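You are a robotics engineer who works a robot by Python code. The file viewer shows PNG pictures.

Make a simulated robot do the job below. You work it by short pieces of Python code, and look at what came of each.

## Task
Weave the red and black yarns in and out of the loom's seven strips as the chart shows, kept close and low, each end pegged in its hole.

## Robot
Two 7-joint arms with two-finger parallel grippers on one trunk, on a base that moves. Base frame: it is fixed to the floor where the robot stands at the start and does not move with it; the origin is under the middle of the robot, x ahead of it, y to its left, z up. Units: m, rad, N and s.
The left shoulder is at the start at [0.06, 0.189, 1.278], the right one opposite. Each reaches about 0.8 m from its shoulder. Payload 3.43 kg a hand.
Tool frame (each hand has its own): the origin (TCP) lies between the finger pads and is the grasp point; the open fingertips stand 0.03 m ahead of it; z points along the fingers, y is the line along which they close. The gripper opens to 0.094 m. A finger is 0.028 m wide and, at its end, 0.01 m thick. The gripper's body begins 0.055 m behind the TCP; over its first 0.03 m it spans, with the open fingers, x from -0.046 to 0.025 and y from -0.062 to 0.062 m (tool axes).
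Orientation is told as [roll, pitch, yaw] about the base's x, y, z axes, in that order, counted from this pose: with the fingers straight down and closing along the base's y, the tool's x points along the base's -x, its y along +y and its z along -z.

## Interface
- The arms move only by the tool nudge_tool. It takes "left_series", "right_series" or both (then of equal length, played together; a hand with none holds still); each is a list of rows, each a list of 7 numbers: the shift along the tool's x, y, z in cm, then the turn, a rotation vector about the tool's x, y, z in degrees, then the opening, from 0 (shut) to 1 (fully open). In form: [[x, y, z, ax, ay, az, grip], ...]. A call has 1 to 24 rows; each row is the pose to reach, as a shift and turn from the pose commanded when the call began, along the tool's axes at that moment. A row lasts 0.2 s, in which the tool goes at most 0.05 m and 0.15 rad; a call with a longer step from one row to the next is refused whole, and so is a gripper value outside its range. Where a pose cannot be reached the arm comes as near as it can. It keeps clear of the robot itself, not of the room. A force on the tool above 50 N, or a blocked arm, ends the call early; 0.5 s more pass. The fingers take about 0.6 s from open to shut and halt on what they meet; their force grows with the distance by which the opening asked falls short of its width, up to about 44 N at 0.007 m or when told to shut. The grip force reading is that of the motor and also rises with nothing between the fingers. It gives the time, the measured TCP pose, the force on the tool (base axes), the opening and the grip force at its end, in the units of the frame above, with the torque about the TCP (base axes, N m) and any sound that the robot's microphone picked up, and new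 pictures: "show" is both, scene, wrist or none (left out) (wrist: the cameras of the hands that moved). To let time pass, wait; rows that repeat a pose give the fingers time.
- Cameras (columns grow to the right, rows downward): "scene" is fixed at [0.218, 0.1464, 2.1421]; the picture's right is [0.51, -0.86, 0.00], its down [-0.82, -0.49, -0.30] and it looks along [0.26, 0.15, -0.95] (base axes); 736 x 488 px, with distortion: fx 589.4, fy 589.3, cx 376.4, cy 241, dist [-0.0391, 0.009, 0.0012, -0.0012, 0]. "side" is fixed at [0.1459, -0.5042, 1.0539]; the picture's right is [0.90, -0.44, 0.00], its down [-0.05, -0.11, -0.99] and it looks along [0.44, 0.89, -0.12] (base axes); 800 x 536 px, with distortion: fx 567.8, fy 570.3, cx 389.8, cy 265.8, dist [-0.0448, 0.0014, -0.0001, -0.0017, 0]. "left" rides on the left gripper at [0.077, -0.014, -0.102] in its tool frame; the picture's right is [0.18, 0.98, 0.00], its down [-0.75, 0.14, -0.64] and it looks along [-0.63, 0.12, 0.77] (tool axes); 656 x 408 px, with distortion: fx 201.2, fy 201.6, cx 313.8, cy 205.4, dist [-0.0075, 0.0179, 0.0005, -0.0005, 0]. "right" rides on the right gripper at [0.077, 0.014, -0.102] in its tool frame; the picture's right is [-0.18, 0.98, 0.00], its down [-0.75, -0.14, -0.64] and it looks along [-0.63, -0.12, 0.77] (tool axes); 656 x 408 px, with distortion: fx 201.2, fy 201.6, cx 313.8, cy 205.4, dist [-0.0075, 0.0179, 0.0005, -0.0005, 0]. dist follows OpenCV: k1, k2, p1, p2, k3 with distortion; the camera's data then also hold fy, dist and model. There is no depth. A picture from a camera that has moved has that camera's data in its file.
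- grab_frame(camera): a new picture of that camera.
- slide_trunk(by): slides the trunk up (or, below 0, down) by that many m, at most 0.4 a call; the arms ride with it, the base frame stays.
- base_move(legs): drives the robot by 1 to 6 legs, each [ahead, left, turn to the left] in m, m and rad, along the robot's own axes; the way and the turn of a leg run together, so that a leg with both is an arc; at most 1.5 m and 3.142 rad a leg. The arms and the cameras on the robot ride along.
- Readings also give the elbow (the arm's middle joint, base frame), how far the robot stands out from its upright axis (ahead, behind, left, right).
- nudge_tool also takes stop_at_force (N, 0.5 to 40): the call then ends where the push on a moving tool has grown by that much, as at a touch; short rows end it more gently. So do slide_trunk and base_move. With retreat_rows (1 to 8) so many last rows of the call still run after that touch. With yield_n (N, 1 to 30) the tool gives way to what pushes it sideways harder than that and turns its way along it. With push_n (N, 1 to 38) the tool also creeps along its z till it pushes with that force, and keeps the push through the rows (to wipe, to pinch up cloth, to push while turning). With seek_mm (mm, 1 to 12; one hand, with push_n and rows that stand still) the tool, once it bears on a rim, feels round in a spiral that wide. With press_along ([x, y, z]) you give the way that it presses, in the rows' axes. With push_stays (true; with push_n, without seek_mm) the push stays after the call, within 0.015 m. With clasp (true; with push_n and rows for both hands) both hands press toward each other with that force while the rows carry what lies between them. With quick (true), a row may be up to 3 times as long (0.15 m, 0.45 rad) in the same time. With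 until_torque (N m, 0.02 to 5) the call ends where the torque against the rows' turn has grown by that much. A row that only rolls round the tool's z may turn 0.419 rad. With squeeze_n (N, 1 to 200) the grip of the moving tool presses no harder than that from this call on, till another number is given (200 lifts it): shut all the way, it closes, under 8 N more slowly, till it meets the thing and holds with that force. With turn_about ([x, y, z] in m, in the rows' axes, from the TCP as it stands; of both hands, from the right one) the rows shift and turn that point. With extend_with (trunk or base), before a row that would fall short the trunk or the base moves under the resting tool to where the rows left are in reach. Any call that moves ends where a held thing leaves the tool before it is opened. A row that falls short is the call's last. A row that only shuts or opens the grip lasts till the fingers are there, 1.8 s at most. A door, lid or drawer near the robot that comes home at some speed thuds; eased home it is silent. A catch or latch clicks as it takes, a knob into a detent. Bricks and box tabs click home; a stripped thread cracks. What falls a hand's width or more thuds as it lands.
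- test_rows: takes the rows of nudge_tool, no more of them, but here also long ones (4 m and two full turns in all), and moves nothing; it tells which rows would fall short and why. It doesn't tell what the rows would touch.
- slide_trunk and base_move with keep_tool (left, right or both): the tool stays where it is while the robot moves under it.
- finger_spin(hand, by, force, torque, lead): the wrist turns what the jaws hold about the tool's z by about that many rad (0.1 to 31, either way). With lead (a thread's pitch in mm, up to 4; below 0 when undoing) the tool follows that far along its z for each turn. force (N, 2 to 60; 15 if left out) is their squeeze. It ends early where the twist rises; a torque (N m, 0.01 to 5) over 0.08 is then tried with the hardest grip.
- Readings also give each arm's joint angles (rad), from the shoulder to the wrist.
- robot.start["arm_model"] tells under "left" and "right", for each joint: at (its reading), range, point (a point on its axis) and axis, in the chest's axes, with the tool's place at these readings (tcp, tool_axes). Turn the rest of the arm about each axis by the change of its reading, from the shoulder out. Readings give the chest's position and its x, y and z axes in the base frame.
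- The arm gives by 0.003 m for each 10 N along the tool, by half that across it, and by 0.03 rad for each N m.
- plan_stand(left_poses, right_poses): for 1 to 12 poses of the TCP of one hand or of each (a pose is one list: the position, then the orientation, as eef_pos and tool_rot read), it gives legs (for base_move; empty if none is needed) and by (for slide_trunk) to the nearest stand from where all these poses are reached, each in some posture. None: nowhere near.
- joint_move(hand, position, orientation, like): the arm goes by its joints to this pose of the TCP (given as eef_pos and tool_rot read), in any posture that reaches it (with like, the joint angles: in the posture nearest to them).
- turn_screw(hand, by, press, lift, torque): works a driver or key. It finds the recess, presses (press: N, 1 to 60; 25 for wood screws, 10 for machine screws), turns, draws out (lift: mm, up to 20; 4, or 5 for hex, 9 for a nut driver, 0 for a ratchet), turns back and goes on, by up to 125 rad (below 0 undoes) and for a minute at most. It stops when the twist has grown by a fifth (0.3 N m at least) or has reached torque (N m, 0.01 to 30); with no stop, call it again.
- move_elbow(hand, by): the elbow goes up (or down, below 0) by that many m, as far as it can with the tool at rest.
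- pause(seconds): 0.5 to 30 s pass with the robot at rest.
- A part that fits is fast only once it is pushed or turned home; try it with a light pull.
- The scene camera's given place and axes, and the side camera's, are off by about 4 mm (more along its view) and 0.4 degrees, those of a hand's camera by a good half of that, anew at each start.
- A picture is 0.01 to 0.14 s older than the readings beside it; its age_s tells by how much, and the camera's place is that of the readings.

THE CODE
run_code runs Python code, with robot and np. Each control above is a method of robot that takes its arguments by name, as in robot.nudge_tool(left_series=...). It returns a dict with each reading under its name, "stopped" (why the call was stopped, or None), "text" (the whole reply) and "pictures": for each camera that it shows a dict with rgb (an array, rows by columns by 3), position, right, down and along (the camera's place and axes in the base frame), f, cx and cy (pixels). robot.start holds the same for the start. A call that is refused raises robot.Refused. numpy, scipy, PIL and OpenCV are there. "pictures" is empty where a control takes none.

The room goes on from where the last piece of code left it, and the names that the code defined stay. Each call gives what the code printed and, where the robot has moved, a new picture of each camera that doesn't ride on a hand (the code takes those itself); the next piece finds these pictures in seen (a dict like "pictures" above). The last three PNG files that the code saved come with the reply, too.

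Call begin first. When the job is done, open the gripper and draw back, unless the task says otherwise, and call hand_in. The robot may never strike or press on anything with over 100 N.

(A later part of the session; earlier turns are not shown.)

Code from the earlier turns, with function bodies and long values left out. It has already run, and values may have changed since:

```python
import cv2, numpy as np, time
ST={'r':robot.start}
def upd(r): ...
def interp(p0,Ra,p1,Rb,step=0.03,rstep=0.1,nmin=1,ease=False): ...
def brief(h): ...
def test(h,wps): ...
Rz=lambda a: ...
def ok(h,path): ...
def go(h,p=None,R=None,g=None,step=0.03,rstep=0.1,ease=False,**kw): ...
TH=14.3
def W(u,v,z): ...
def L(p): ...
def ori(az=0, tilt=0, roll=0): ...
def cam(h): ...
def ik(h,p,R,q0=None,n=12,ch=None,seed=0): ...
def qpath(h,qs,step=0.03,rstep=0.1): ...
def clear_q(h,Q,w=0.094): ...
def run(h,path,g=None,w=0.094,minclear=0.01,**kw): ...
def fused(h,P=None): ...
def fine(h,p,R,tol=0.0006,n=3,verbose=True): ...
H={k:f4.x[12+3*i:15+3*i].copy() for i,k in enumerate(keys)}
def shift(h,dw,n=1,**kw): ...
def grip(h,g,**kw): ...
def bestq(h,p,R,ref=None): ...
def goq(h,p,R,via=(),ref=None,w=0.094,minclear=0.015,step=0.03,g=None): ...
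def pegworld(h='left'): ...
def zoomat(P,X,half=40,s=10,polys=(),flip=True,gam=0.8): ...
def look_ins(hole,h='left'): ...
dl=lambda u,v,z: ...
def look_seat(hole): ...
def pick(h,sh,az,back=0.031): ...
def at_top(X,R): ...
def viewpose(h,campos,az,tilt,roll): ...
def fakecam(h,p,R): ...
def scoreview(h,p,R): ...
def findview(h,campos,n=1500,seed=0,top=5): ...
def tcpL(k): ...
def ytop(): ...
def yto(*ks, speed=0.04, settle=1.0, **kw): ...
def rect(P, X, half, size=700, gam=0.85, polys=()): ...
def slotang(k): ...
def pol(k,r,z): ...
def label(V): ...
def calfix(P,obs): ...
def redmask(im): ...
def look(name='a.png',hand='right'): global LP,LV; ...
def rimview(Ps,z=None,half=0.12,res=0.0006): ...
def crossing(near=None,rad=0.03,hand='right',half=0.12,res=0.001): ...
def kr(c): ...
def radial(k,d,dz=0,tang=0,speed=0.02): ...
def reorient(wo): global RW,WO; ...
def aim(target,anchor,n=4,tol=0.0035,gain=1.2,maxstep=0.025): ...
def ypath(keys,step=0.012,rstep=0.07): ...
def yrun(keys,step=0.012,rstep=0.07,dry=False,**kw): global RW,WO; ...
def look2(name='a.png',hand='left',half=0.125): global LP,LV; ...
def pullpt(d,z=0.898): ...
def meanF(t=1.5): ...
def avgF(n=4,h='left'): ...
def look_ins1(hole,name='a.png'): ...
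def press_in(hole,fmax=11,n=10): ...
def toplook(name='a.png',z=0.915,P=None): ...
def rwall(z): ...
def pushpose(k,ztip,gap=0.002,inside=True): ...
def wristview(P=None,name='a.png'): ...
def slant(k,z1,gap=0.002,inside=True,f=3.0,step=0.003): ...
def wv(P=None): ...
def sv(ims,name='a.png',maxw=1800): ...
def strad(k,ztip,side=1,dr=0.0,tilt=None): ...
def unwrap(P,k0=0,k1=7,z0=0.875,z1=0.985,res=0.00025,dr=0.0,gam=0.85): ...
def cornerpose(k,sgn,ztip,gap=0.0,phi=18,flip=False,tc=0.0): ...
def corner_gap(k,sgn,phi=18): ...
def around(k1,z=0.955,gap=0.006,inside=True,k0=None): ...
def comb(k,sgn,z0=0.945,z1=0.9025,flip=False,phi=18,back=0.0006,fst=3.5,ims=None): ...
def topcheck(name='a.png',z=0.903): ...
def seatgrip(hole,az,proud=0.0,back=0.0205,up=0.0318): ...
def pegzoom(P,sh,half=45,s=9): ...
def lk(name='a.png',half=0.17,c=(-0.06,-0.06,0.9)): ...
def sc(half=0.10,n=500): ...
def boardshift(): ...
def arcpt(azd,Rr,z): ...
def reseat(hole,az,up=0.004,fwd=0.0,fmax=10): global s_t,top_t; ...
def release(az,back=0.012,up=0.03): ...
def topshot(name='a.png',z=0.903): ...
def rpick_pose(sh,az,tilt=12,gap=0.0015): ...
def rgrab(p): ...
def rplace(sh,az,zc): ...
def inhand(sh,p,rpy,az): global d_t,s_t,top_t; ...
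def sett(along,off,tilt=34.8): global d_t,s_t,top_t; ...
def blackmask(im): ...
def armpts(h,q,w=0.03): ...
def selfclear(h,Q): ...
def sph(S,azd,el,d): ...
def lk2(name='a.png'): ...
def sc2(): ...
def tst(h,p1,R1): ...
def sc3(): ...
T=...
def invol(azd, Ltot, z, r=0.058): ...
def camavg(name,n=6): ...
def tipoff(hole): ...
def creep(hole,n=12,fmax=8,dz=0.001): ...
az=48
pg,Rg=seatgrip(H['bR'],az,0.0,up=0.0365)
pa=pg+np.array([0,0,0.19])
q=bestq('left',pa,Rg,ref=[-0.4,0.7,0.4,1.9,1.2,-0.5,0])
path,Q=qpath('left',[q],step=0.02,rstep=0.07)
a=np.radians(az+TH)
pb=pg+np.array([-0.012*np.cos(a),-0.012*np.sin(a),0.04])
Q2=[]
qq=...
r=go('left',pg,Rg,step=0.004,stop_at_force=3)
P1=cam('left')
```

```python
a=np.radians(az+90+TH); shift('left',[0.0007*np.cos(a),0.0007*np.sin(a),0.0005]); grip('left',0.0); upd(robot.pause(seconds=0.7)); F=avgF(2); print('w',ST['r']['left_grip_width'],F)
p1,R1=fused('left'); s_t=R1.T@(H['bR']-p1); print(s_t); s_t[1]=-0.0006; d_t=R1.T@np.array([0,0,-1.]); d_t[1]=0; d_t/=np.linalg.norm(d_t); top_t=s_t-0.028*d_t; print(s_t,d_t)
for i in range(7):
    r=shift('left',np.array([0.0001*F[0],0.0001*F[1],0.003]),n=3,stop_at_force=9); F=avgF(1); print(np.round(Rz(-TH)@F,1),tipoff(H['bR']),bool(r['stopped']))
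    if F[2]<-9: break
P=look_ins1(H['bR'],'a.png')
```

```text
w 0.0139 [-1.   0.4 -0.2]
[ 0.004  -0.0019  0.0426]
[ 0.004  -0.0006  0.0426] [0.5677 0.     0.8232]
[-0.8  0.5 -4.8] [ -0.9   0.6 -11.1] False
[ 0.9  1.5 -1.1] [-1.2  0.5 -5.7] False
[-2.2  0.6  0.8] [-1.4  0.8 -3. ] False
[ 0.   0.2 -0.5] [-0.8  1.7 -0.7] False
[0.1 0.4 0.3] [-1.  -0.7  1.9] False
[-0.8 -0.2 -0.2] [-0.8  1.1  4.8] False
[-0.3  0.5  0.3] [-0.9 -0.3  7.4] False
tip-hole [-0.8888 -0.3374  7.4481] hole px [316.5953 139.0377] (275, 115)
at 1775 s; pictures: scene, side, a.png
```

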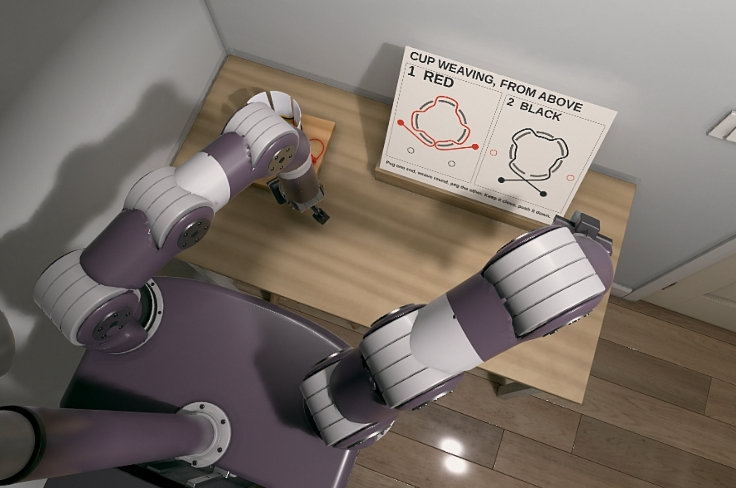

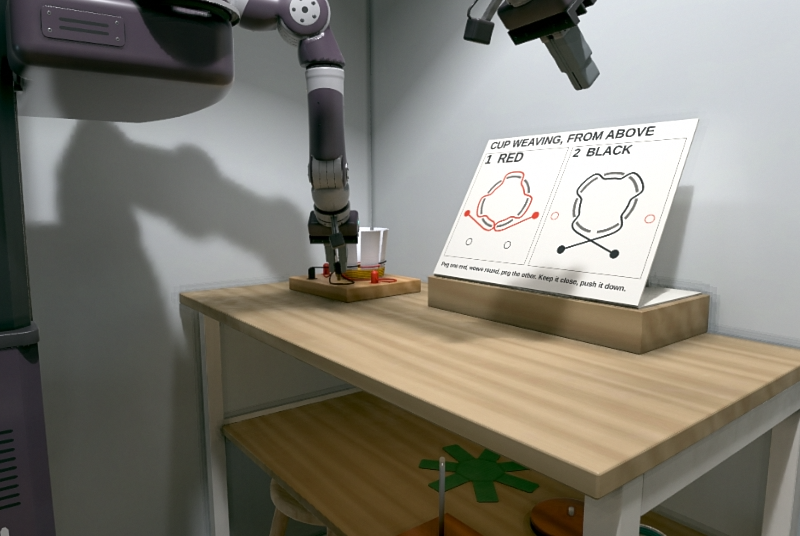

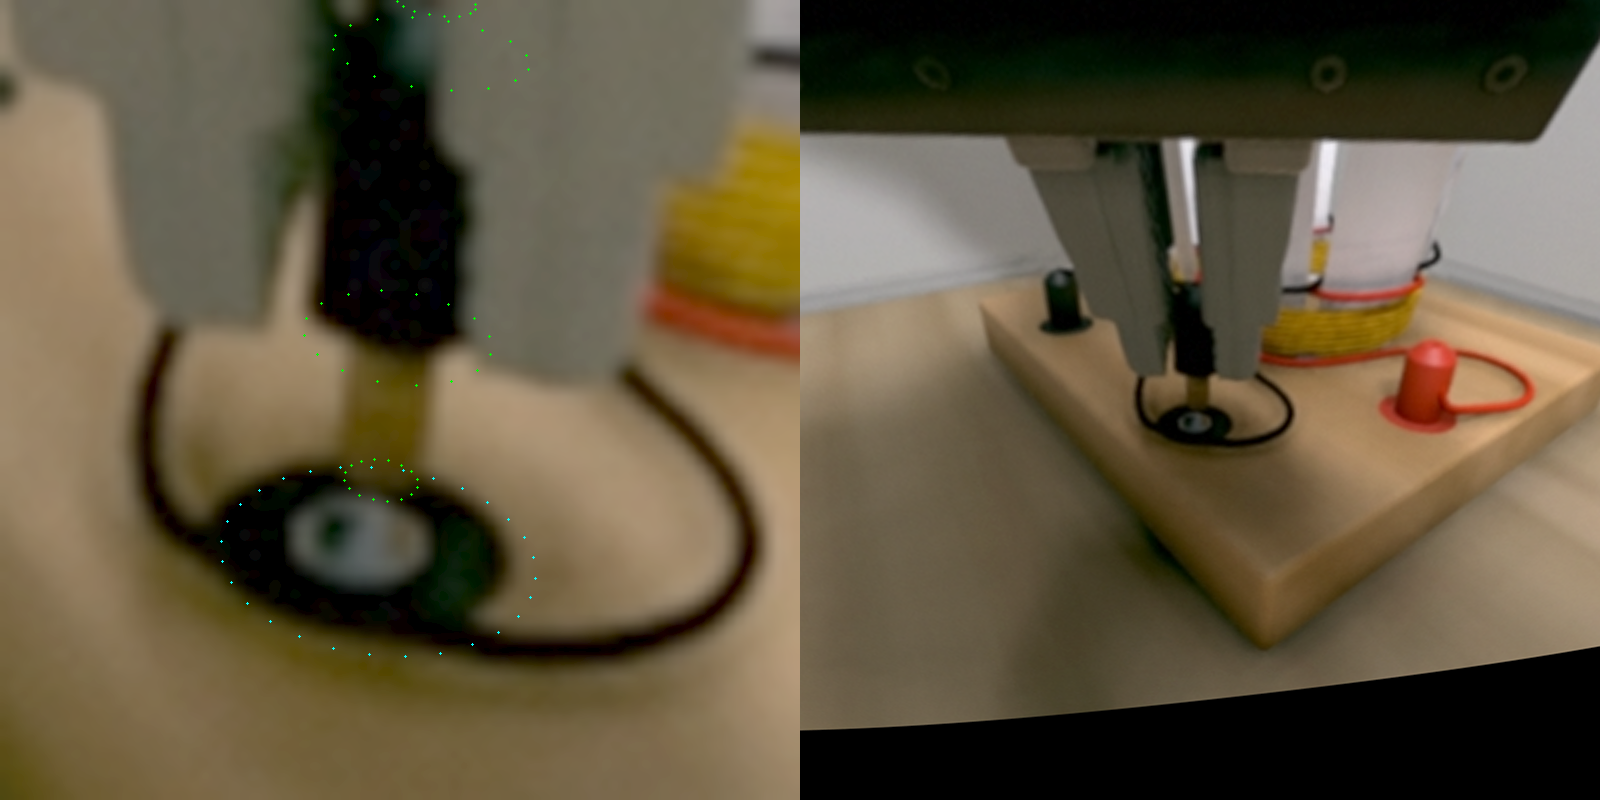

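```python
WO=(48,34.7,0); RW=ori(*WO); print(ytop())
K=[(-0.096,-0.054,0.945,48,34.7,0),(-0.11,-0.125,0.94,42,34.7,0),(-0.17,-0.125,0.925,38,34.7,0),(*invol(220,0.255,0.908),35,34.7,0)]
print(K); yrun(K,dry=True)
K2=K+[(*invol(220,0.33,0.903),35,34.7,0)]
print(test('left',[ypath(K2)[i] for i in np.linspace(0,len(ypath(K2))-1,20).astype(int)]))
```

```text
[-0.0977 -0.0525  0.9187]
[(-0.096, -0.054, 0.945, 48, 34.7, 0), (-0.11, -0.125, 0.94, 42, 34.7, 0), (-0.17, -0.125, 0.925, 38, 34.7, 0), (np.float64(-0.23153737053993723), np.float64(-0.11856929944254638), 0.908, 35, 34.7, 0)]
20 20 {'wallL': 0.18, 'wallB': 0.253, 'table': 0.045, 'cup': 0.042, 'board': 0.04, 'chart': 0.122}
[[-0.41  1.23  0.4   1.44  1.41 -0.59 -0.12]
 [-0.55  1.2   0.4   1.43  1.52 -0.59 -0.19]
 [-0.67  1.22  0.4   1.56  1.34 -0.61  0.09]
 [-0.81  1.29  0.4   1.71  1.15 -0.67  0.43]
 [-0.83  1.3   0.4   1.73  1.13 -0.68  0.46]]
every row is in reach
at 1775 s; pictures: scene, side
```

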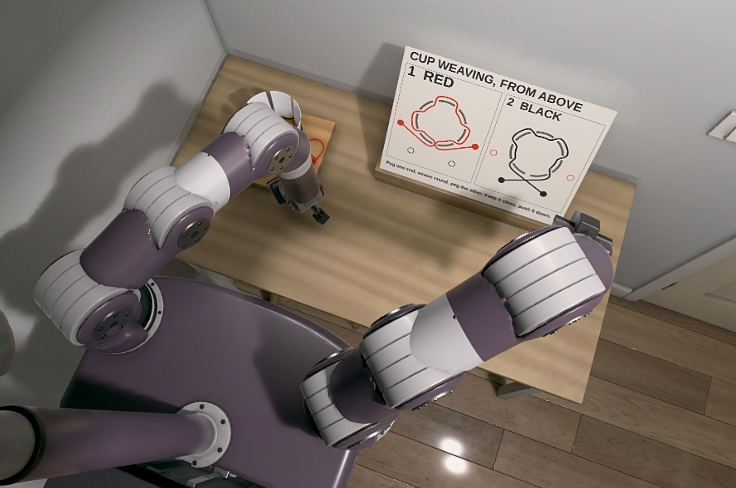

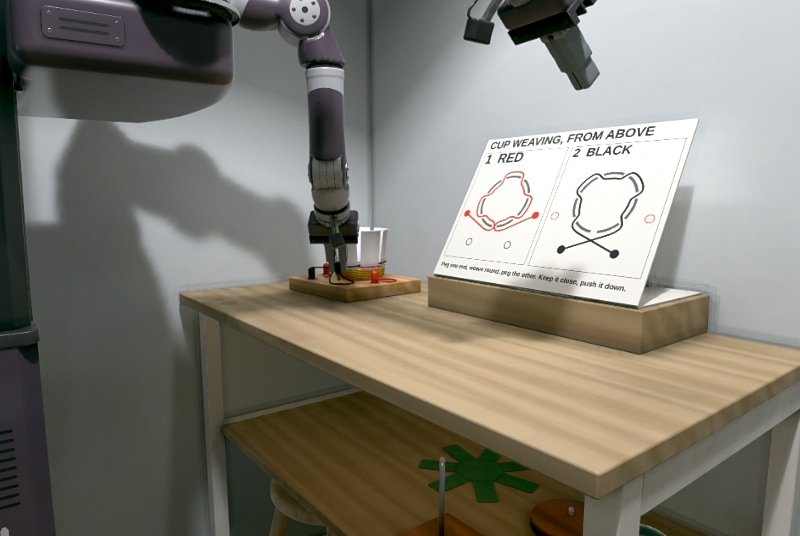

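```python
yrun(K,stop_at_force=3); upd(robot.pause(seconds=0.7)); print(ytop()); P=lk('a.png',0.2,(-0.08,-0.04,0.9))
```

```text
20 20 {'wallL': 0.18, 'wallB': 0.253, 'table': 0.045, 'cup': 0.042, 'board': 0.04, 'chart': 0.122}
[[-0.41  1.23  0.4   1.44  1.41 -0.59 -0.12]
 [-0.55  1.2   0.4   1.43  1.52 -0.59 -0.19]
 [-0.67  1.22  0.4   1.56  1.34 -0.61  0.09]
 [-0.81  1.29  0.4   1.71  1.15 -0.67  0.43]
 [-0.83  1.3   0.4   1.73  1.13 -0.68  0.46]]
left t 1783.8 pos [0.4463 0.4977 0.9187] rot [-0.003 -0.606  0.865] F [-0.2, 0.4, -0.5] w 0.0132 gf 44.0 q [-0.826, 1.323, 0.344, 1.77, 1.114, -0.686, 0.487] stop None
[-0.2295 -0.1168  0.9094]
at 1785 s; pictures: scene, side, a.png
```

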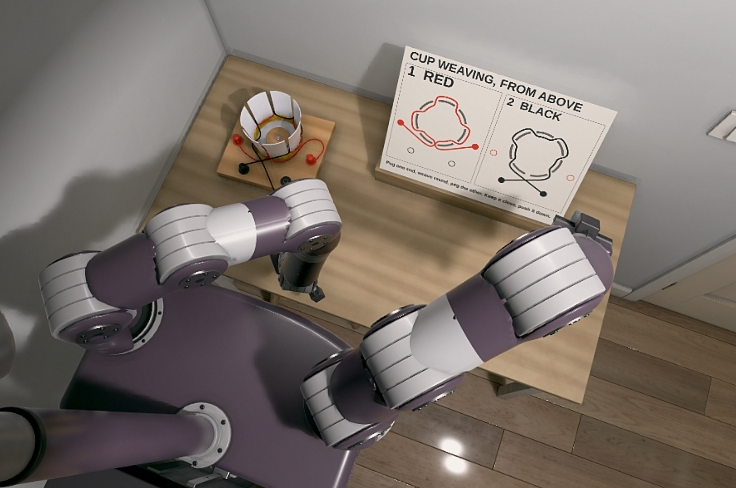

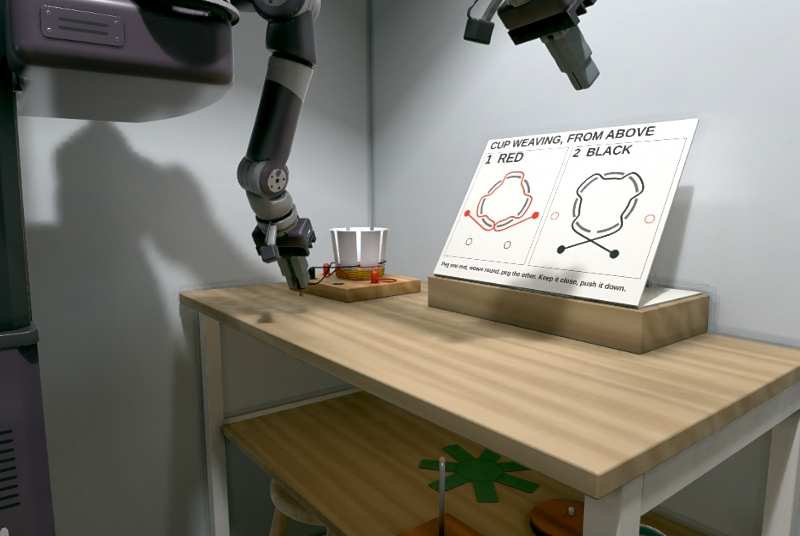

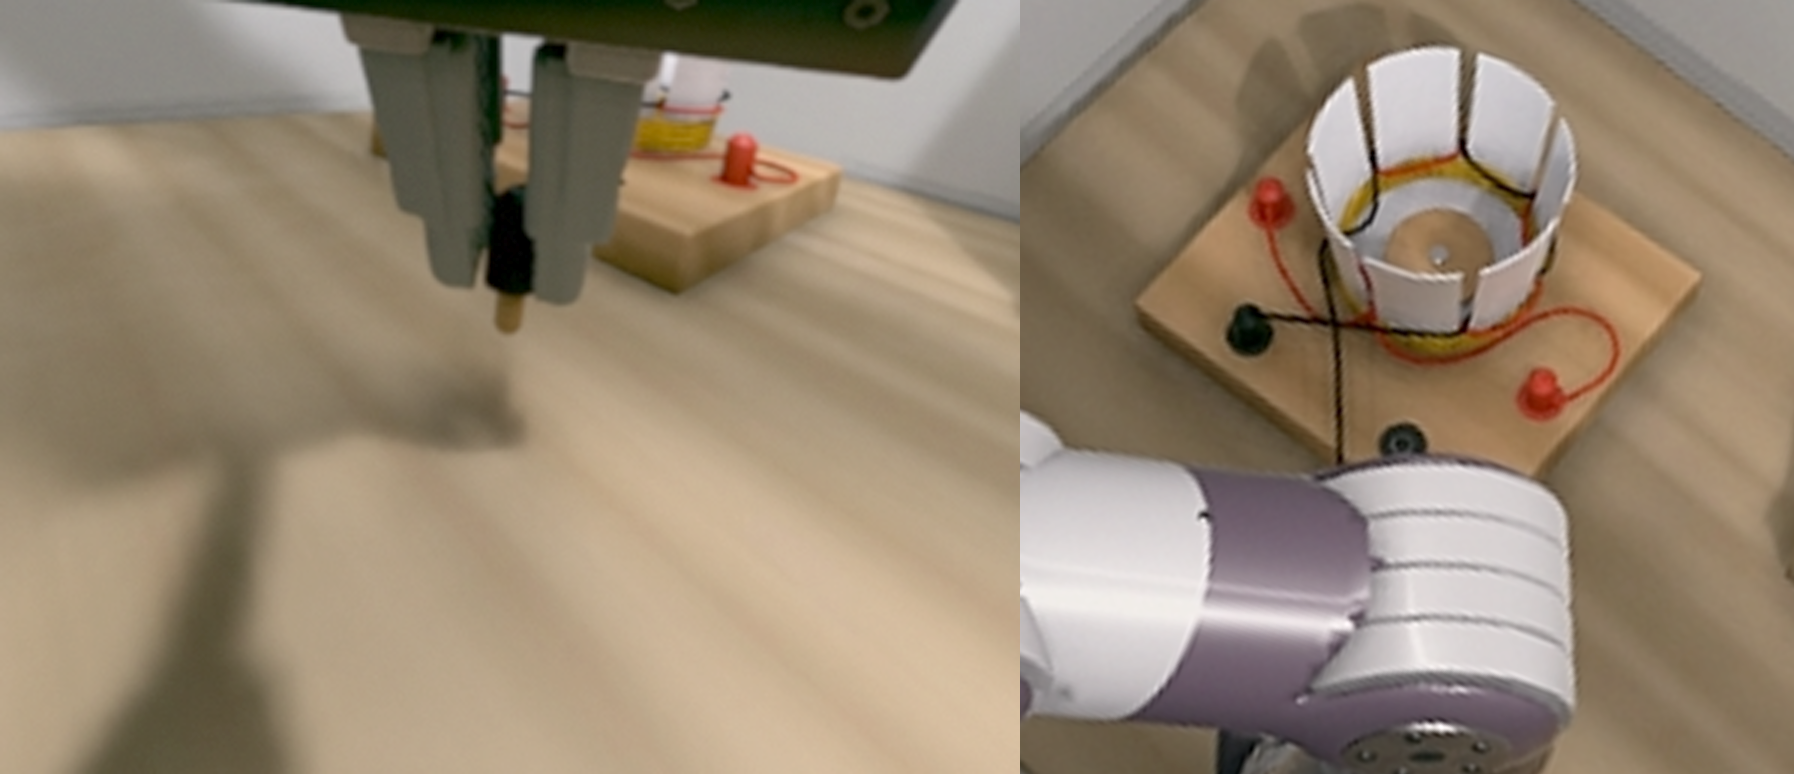

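```python
dirv=Rz(TH)@np.array([np.cos(np.radians(220)),np.sin(np.radians(220)),0]); F0=avgF(3); print(F0)
shift('left',dirv*0.008+[0,0,-0.005],n=4,stop_at_force=2.5)
for i in range(16):
    T0=0 if i==0 else T
    r=shift('left',dirv*(0.006 if T0<0.8 else 0.003),n=4,stop_at_force=2.5); F=avgF(2); T=-(F-0*F0)@dirv; print(np.round(ytop(),3),round(T,1),np.round(F,1),bool(r['stopped']),ST['r']['left_grip_width'])
    if T>2.8: break
P=lk('a.png',0.13,(-0.02,-0.0,0.9)); lk2('b.png')
```

```text
[-0.3    -0.3333 -0.1333]
[-0.241 -0.127  0.904] -0.7 [-1.2  0.   0. ] False 0.0135
[-0.247 -0.131  0.903] 0.7 [0.2 0.7 0. ] False 0.0132
[-0.251 -0.135  0.902] 0.6 [ 0.4  0.4 -0.7] False 0.0132
[-0.256 -0.14   0.902] 1.4 [ 1.4  0.8 -0.3] False 0.0132
[-0.257 -0.14   0.903] 2.2 [1.8 1.4 0.2] False 0.0132
[-0.26  -0.141  0.904] 3.4 [ 2.   2.8 -0.4] False 0.0132
at 1805 s; pictures: scene, side, a.png, b.png
```

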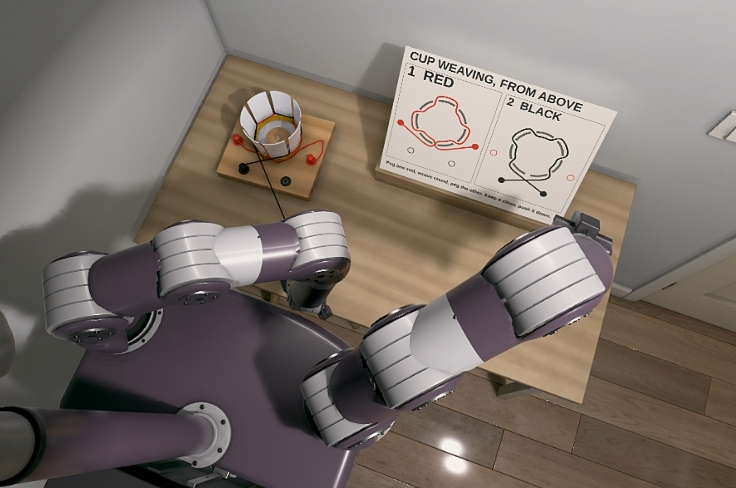

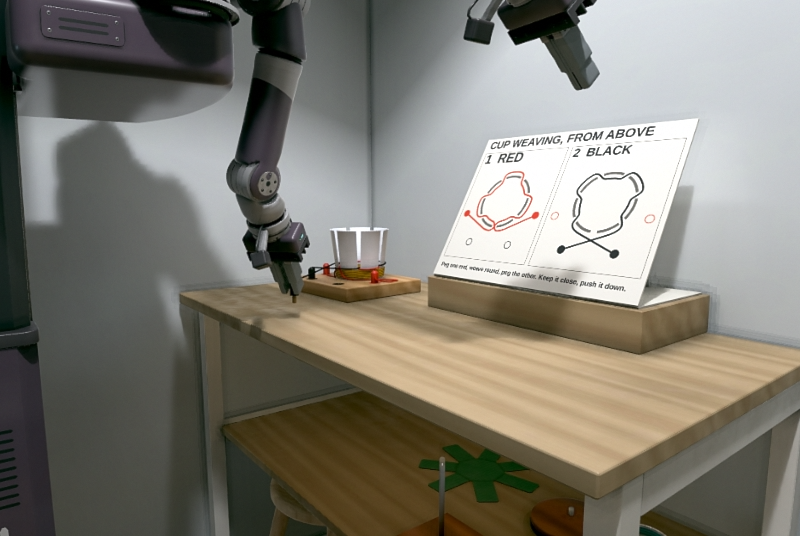

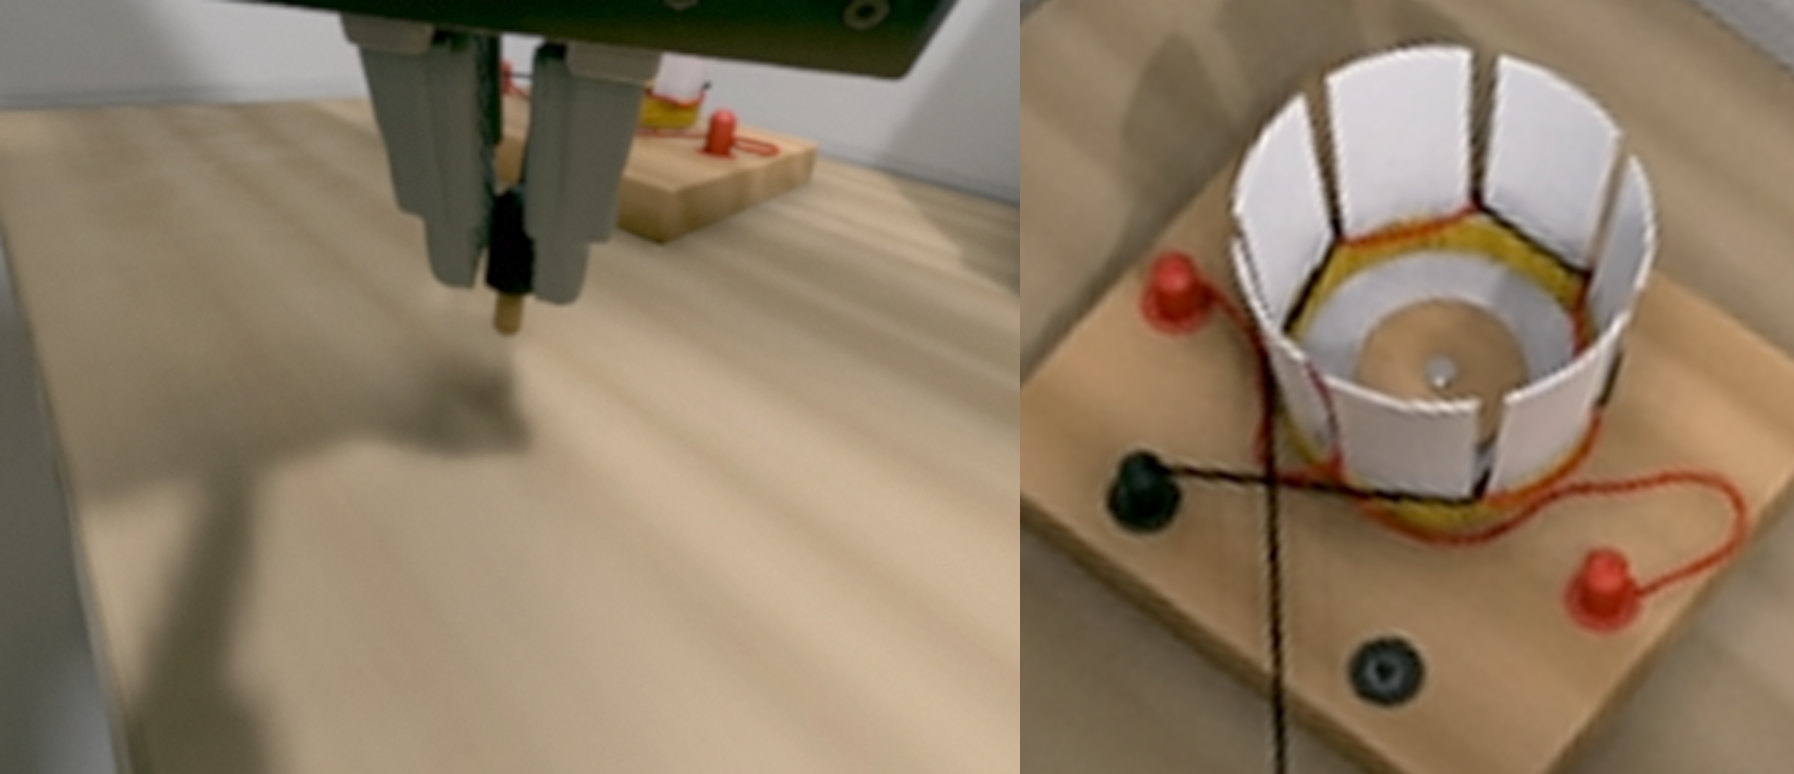

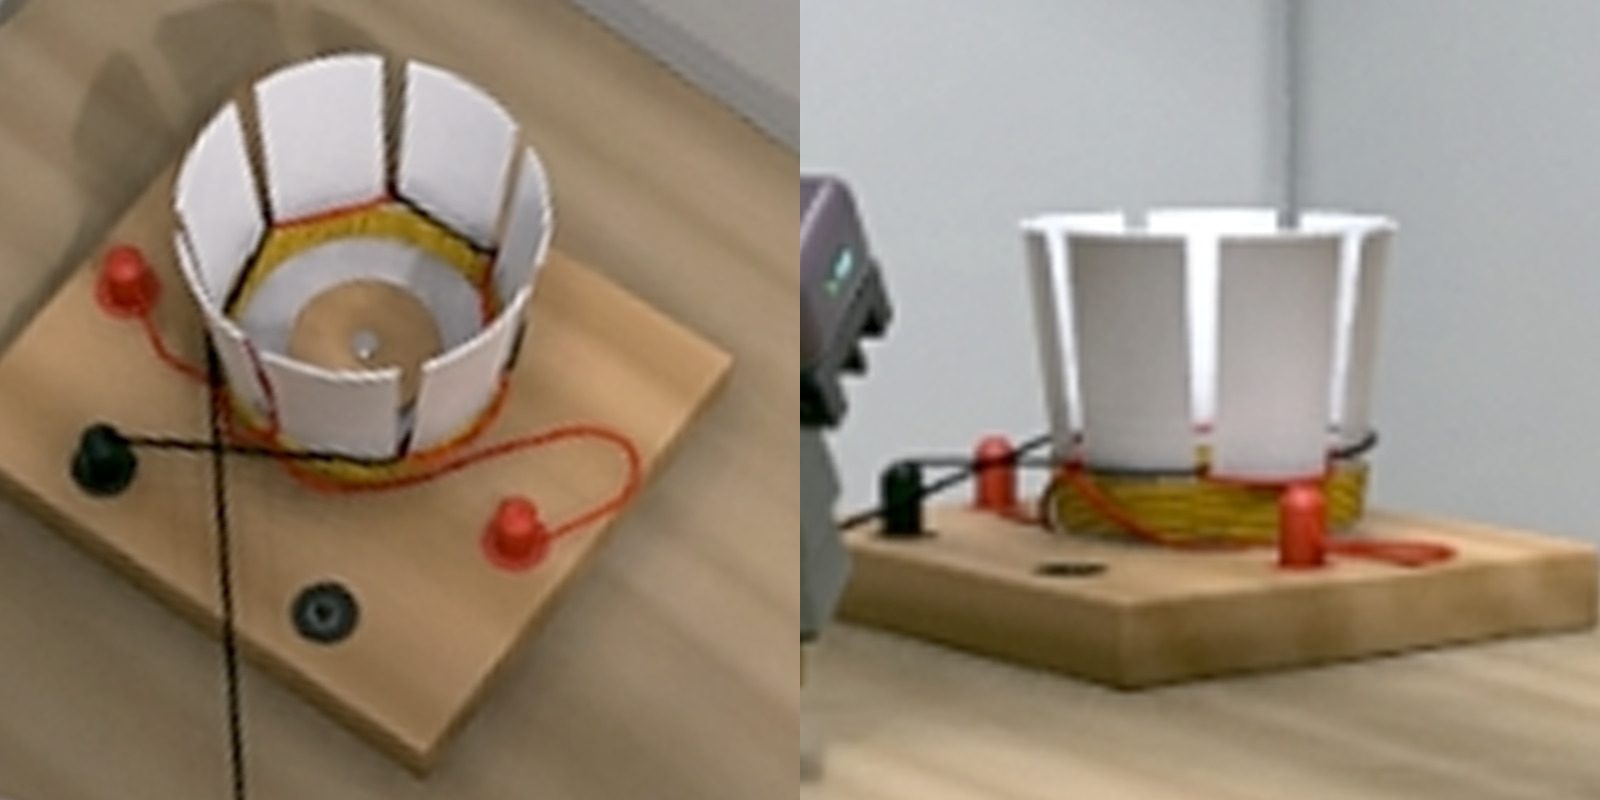

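```python
shift('left',-dirv*0.012,n=5); upd(robot.pause(seconds=2.0)); print(avgF(1)); lk2('a.png'); upd(robot.pause(seconds=1.0)); lk2('b.png')
```

```text
[-0.8  1.  -0.5]
at 1813 s; pictures: scene, side, a.png, b.png
```

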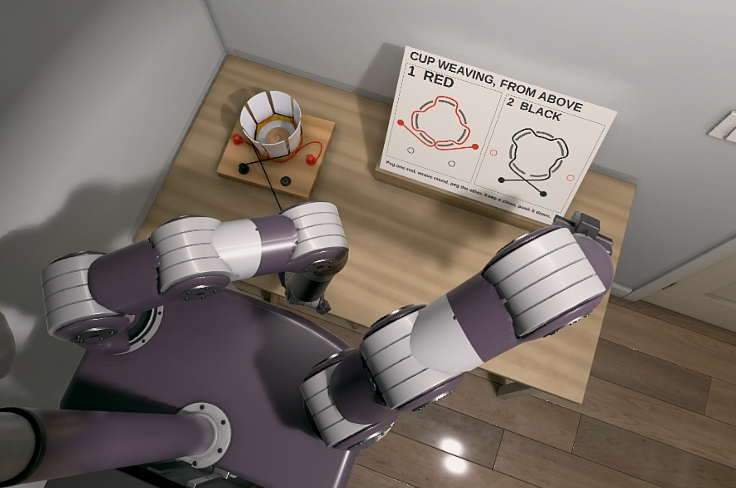

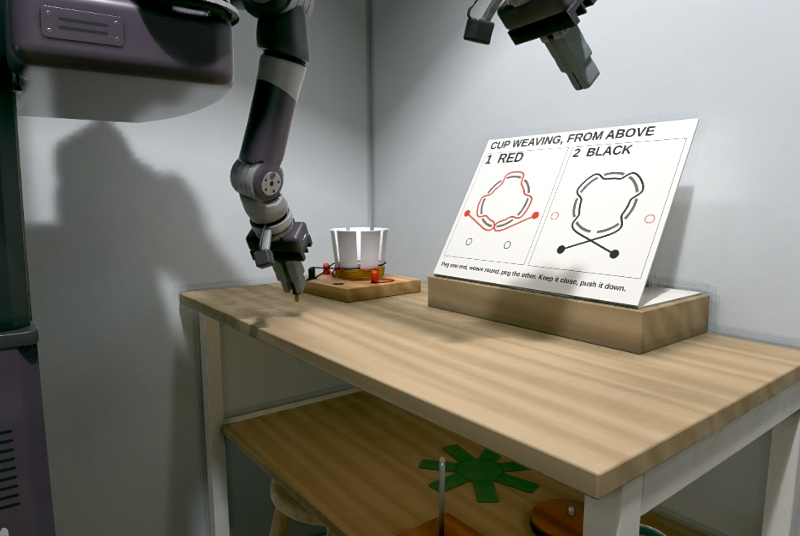

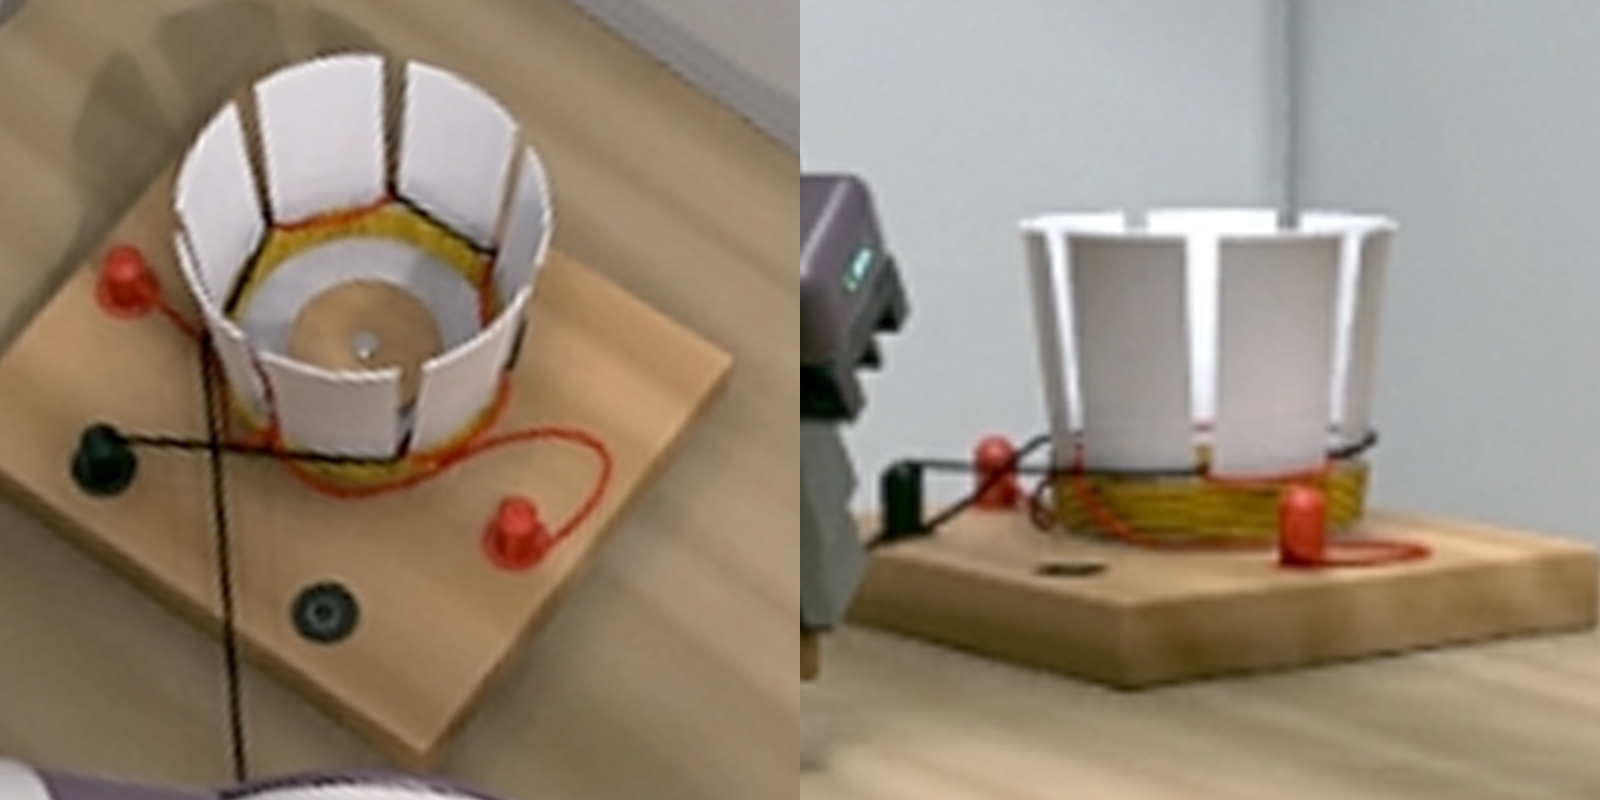

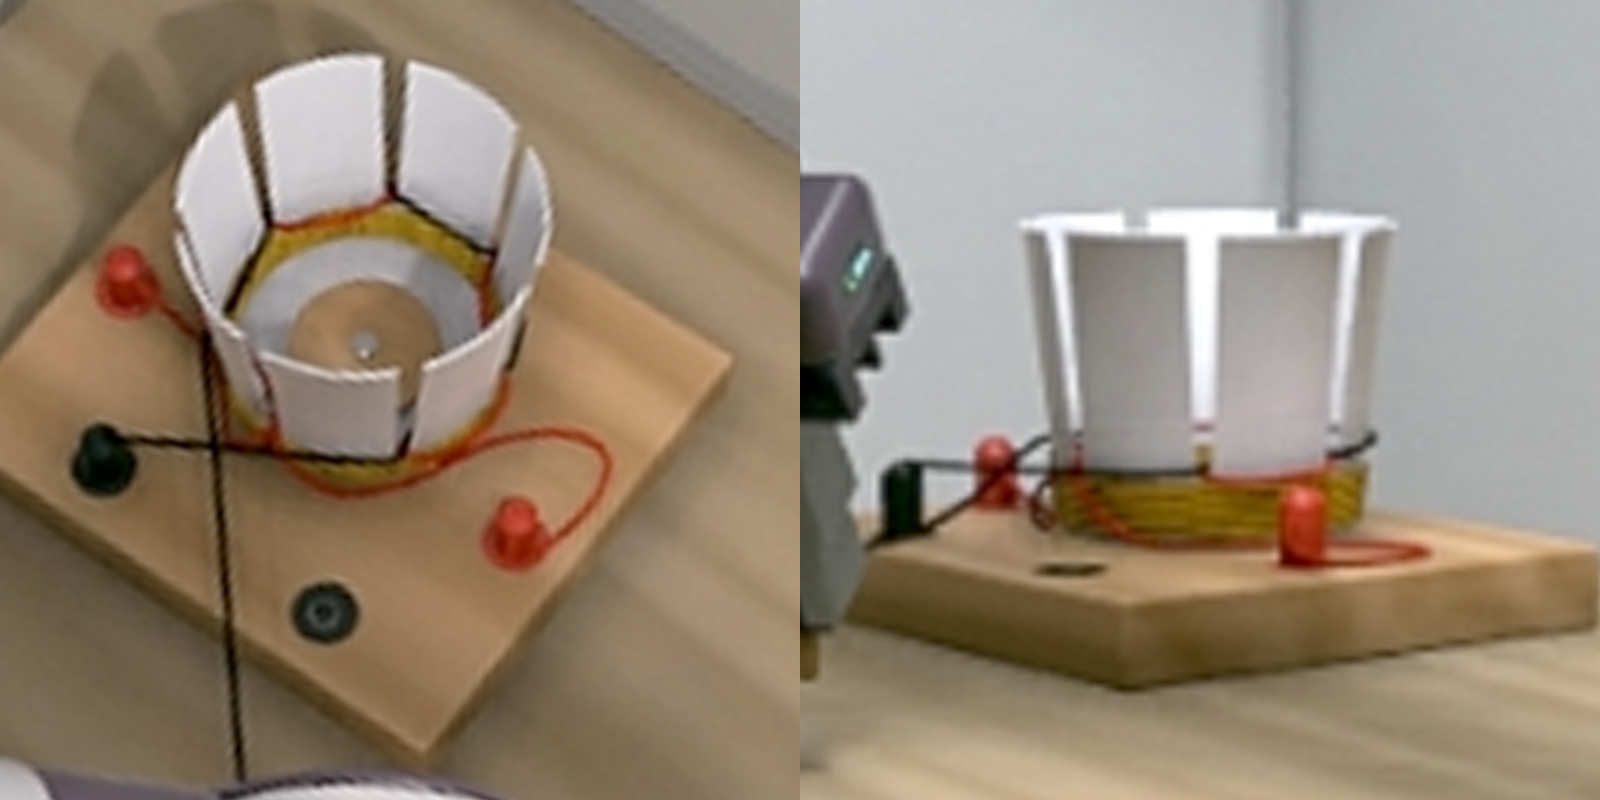

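```python
WO=(35,34.7,0); RW=ori(*WO)
K=[(*invol(232,0.272,0.910),32,34.7,0),(*invol(245,0.270,0.914),30,34.7,0),(*invol(257,0.268,0.918),28,34.7,0),(*invol(268,0.265,0.923),25,34.7,0),(-0.095,-0.17,0.930,25,34.7,0),(-0.095,-0.11,0.932,25,34.7,0),(-0.076,-0.052,0.928,22,34.7,0)]
yrun(K,dry=True); print(ok('left',ypath(K)))
```

```text
33 33 {'wallL': 0.179, 'wallB': 0.24, 'table': 0.043, 'cup': 0.027, 'board': 0.038, 'chart': 0.041}
[[-0.91  1.3   0.4   1.68  1.25 -0.64  0.4 ]
 [-0.83  1.28  0.4   1.48  1.4  -0.61  0.05]
 [-0.74  1.3   0.4   1.25  1.58 -0.58 -0.34]
 [-0.64  1.28  0.4   1.23  1.48 -0.54 -0.4 ]
 [-0.52  1.22  0.4   1.49  1.06 -0.59 -0.05]
 [-0.33  1.22  0.4   1.56  0.75 -0.64  0.06]
 [-0.29  1.23  0.4   1.57  0.68 -0.64  0.06]]
True
at 1813 s; pictures: scene, side
```

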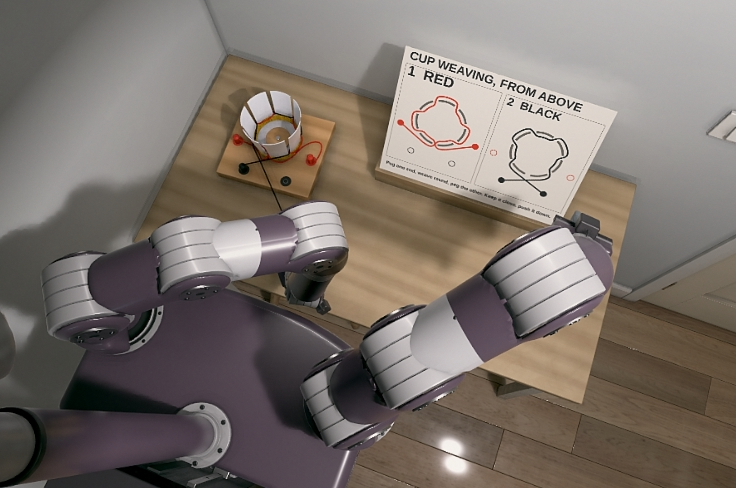

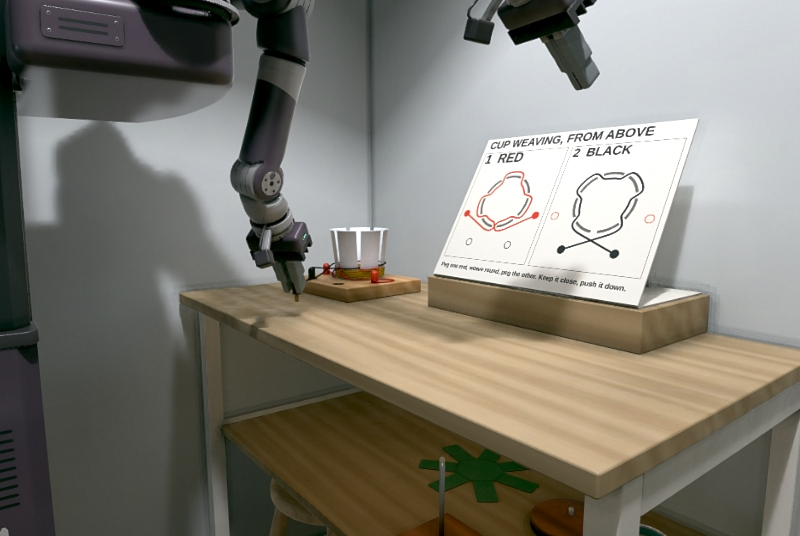

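```python
K[-1]=(-0.079,-0.051,0.928,22,34.7,0)
yrun(K,stop_at_force=3); upd(robot.pause(seconds=1.0)); P=look_ins1(H['bR'],'a.png'); lk2('b.png')
```

```text
33 33 {'wallL': 0.179, 'wallB': 0.24, 'table': 0.043, 'cup': 0.03, 'board': 0.038, 'chart': 0.041}
[[-0.91  1.3   0.4   1.68  1.25 -0.64  0.4 ]
 [-0.83  1.28  0.4   1.48  1.4  -0.61  0.05]
 [-0.74  1.3   0.4   1.25  1.58 -0.58 -0.34]
 [-0.64  1.28  0.4   1.23  1.48 -0.54 -0.4 ]
 [-0.52  1.22  0.4   1.49  1.06 -0.59 -0.05]
 [-0.34  1.22  0.4   1.57  0.75 -0.64  0.07]
 [-0.29  1.23  0.4   1.58  0.68 -0.65  0.08]]
left t 1828.8 pos [0.5726 0.6005 0.9389] rot [-0.001 -0.602  0.636] F [-0.1, 0.1, 0.5] w 0.0133 gf 44.2 q [-0.297, 1.326, 0.208, 1.705, 0.661, -0.679, 0.11] stop None
tip-hole [16.7833 -0.5201 17.9133] hole px [329.8787 117.2153] (288, 94)
at 1830 s; pictures: scene, side, a.png, b.png
```

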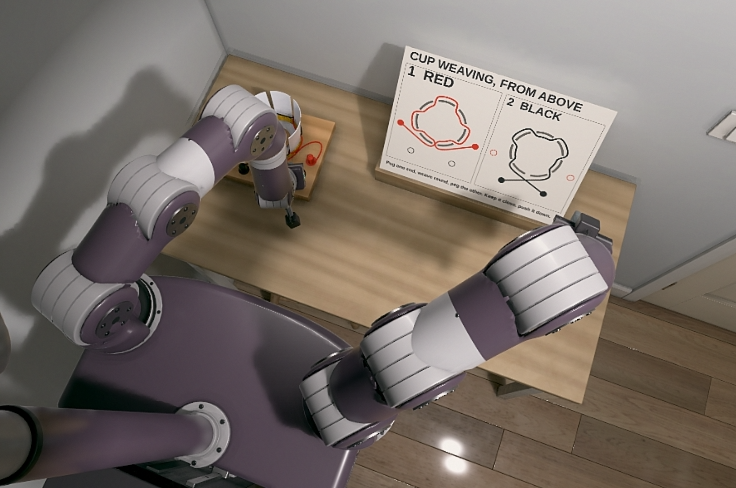

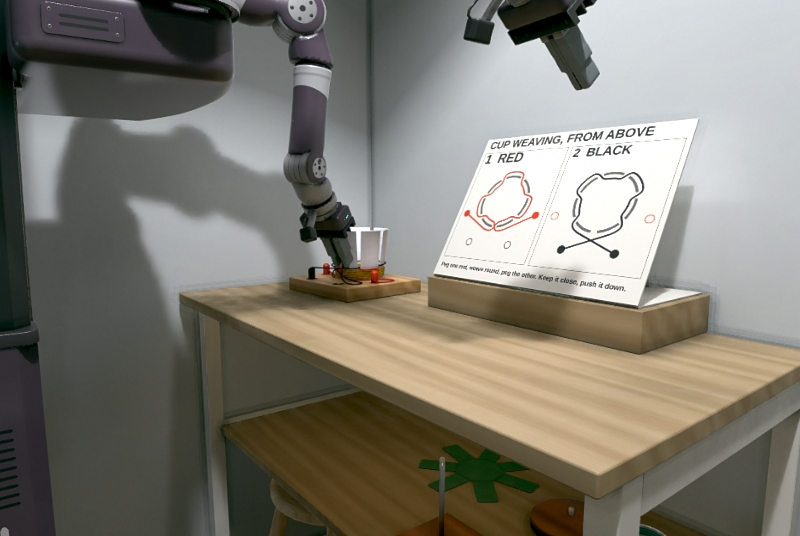

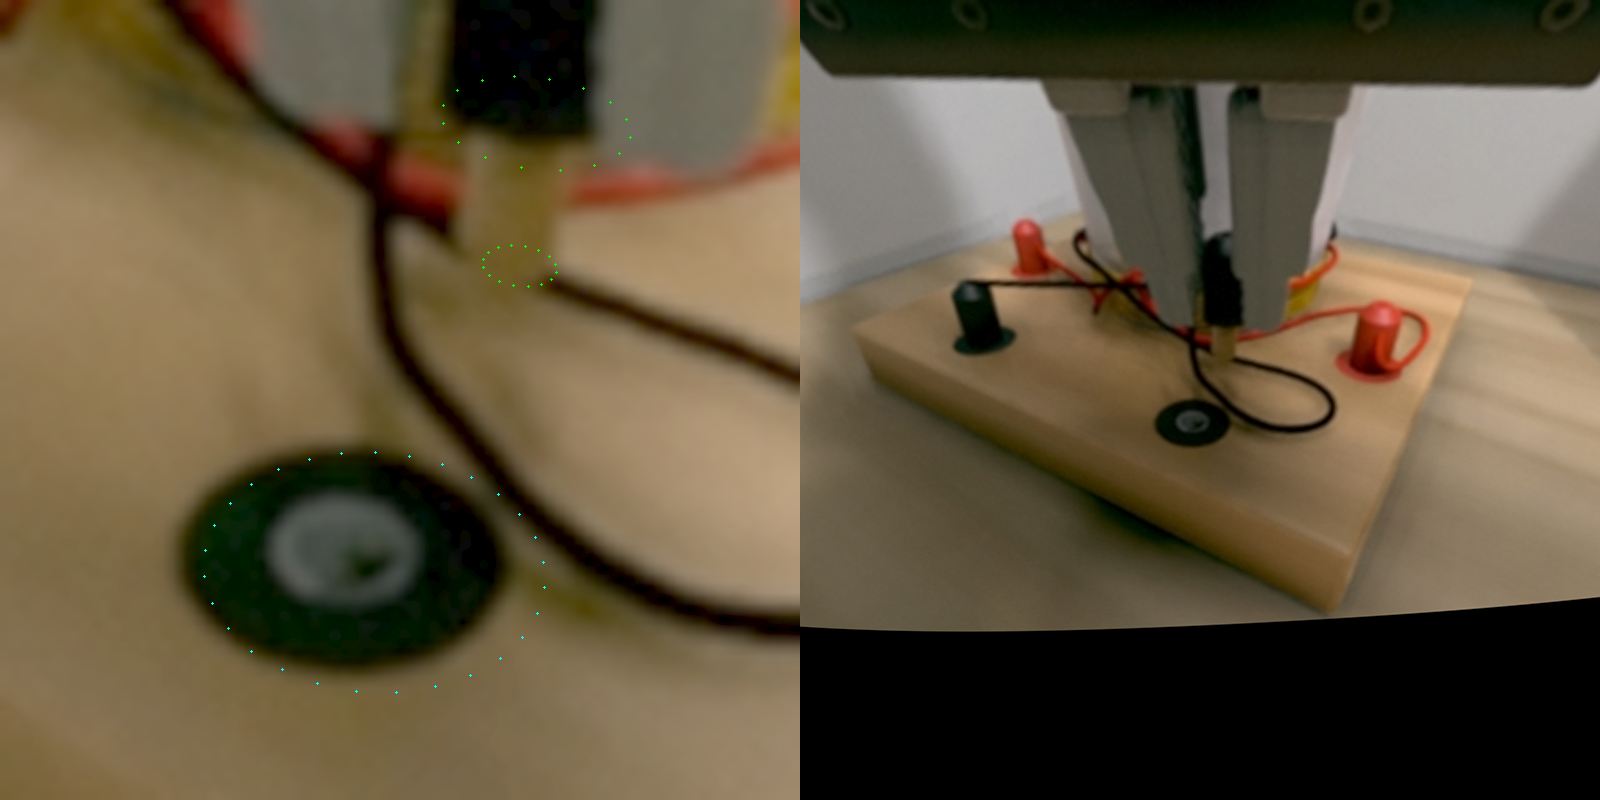

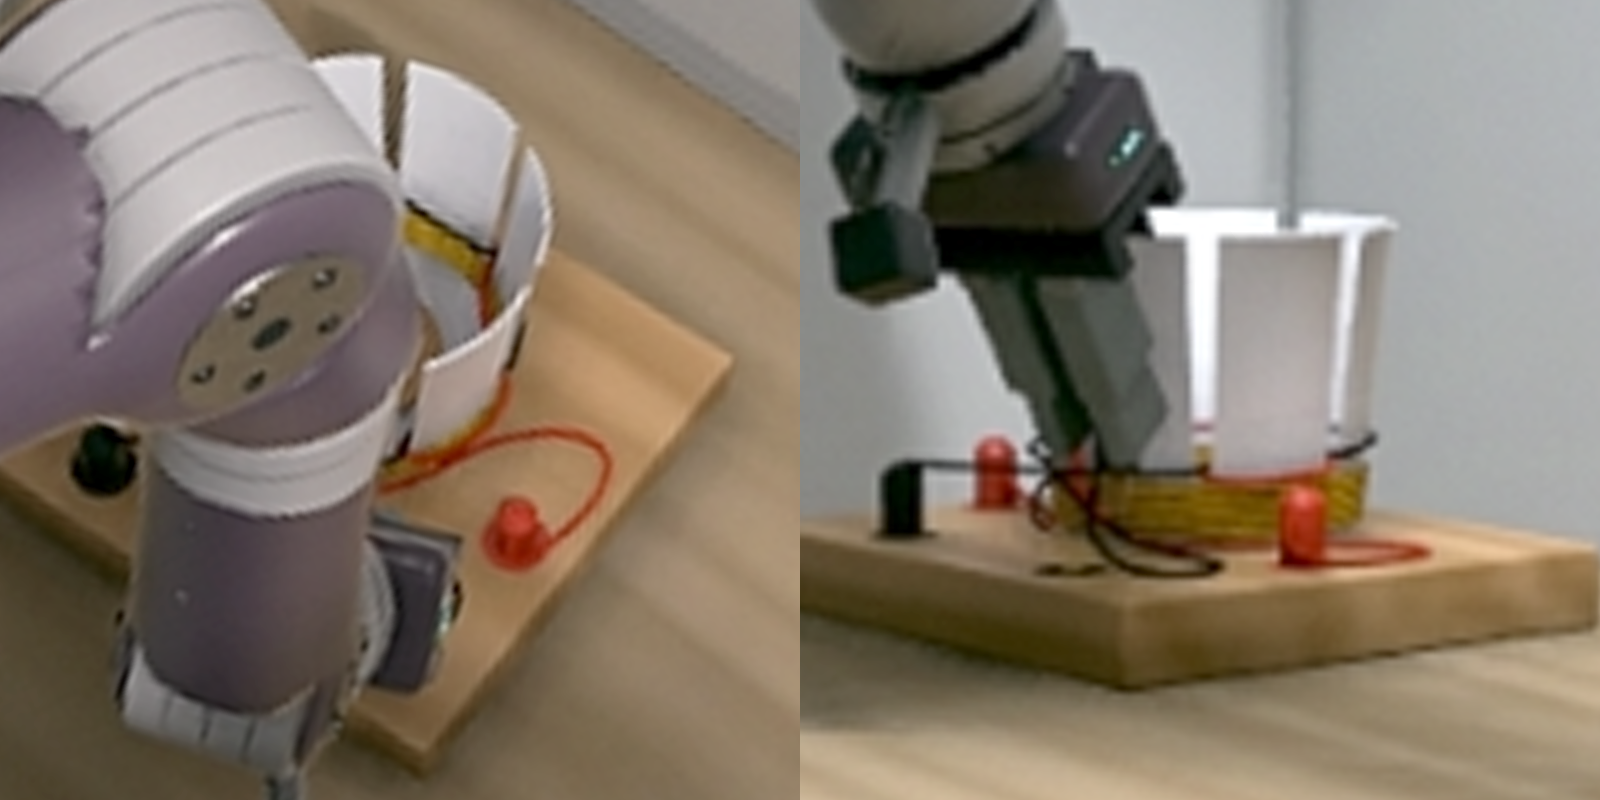

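```python
WO=(22,34.7,0); RW=ori(*WO)
yto((-0.073,-0.052,0.925),(-0.073,-0.052,0.916),speed=0.02,stop_at_force=3); P=look_ins1(H['bR'],'a.png')
```

```text
top [-0.072 -0.053  0.916] F [-0.4, 0.5, -0.1] q [-0.29  1.38  0.19  1.64  0.67 -0.66  0.09]
tip-hole [24.321  -0.6665  4.4757] hole px [334.7719 127.2964] (293, 106)
at 1833 s; pictures: scene, side, a.png
```

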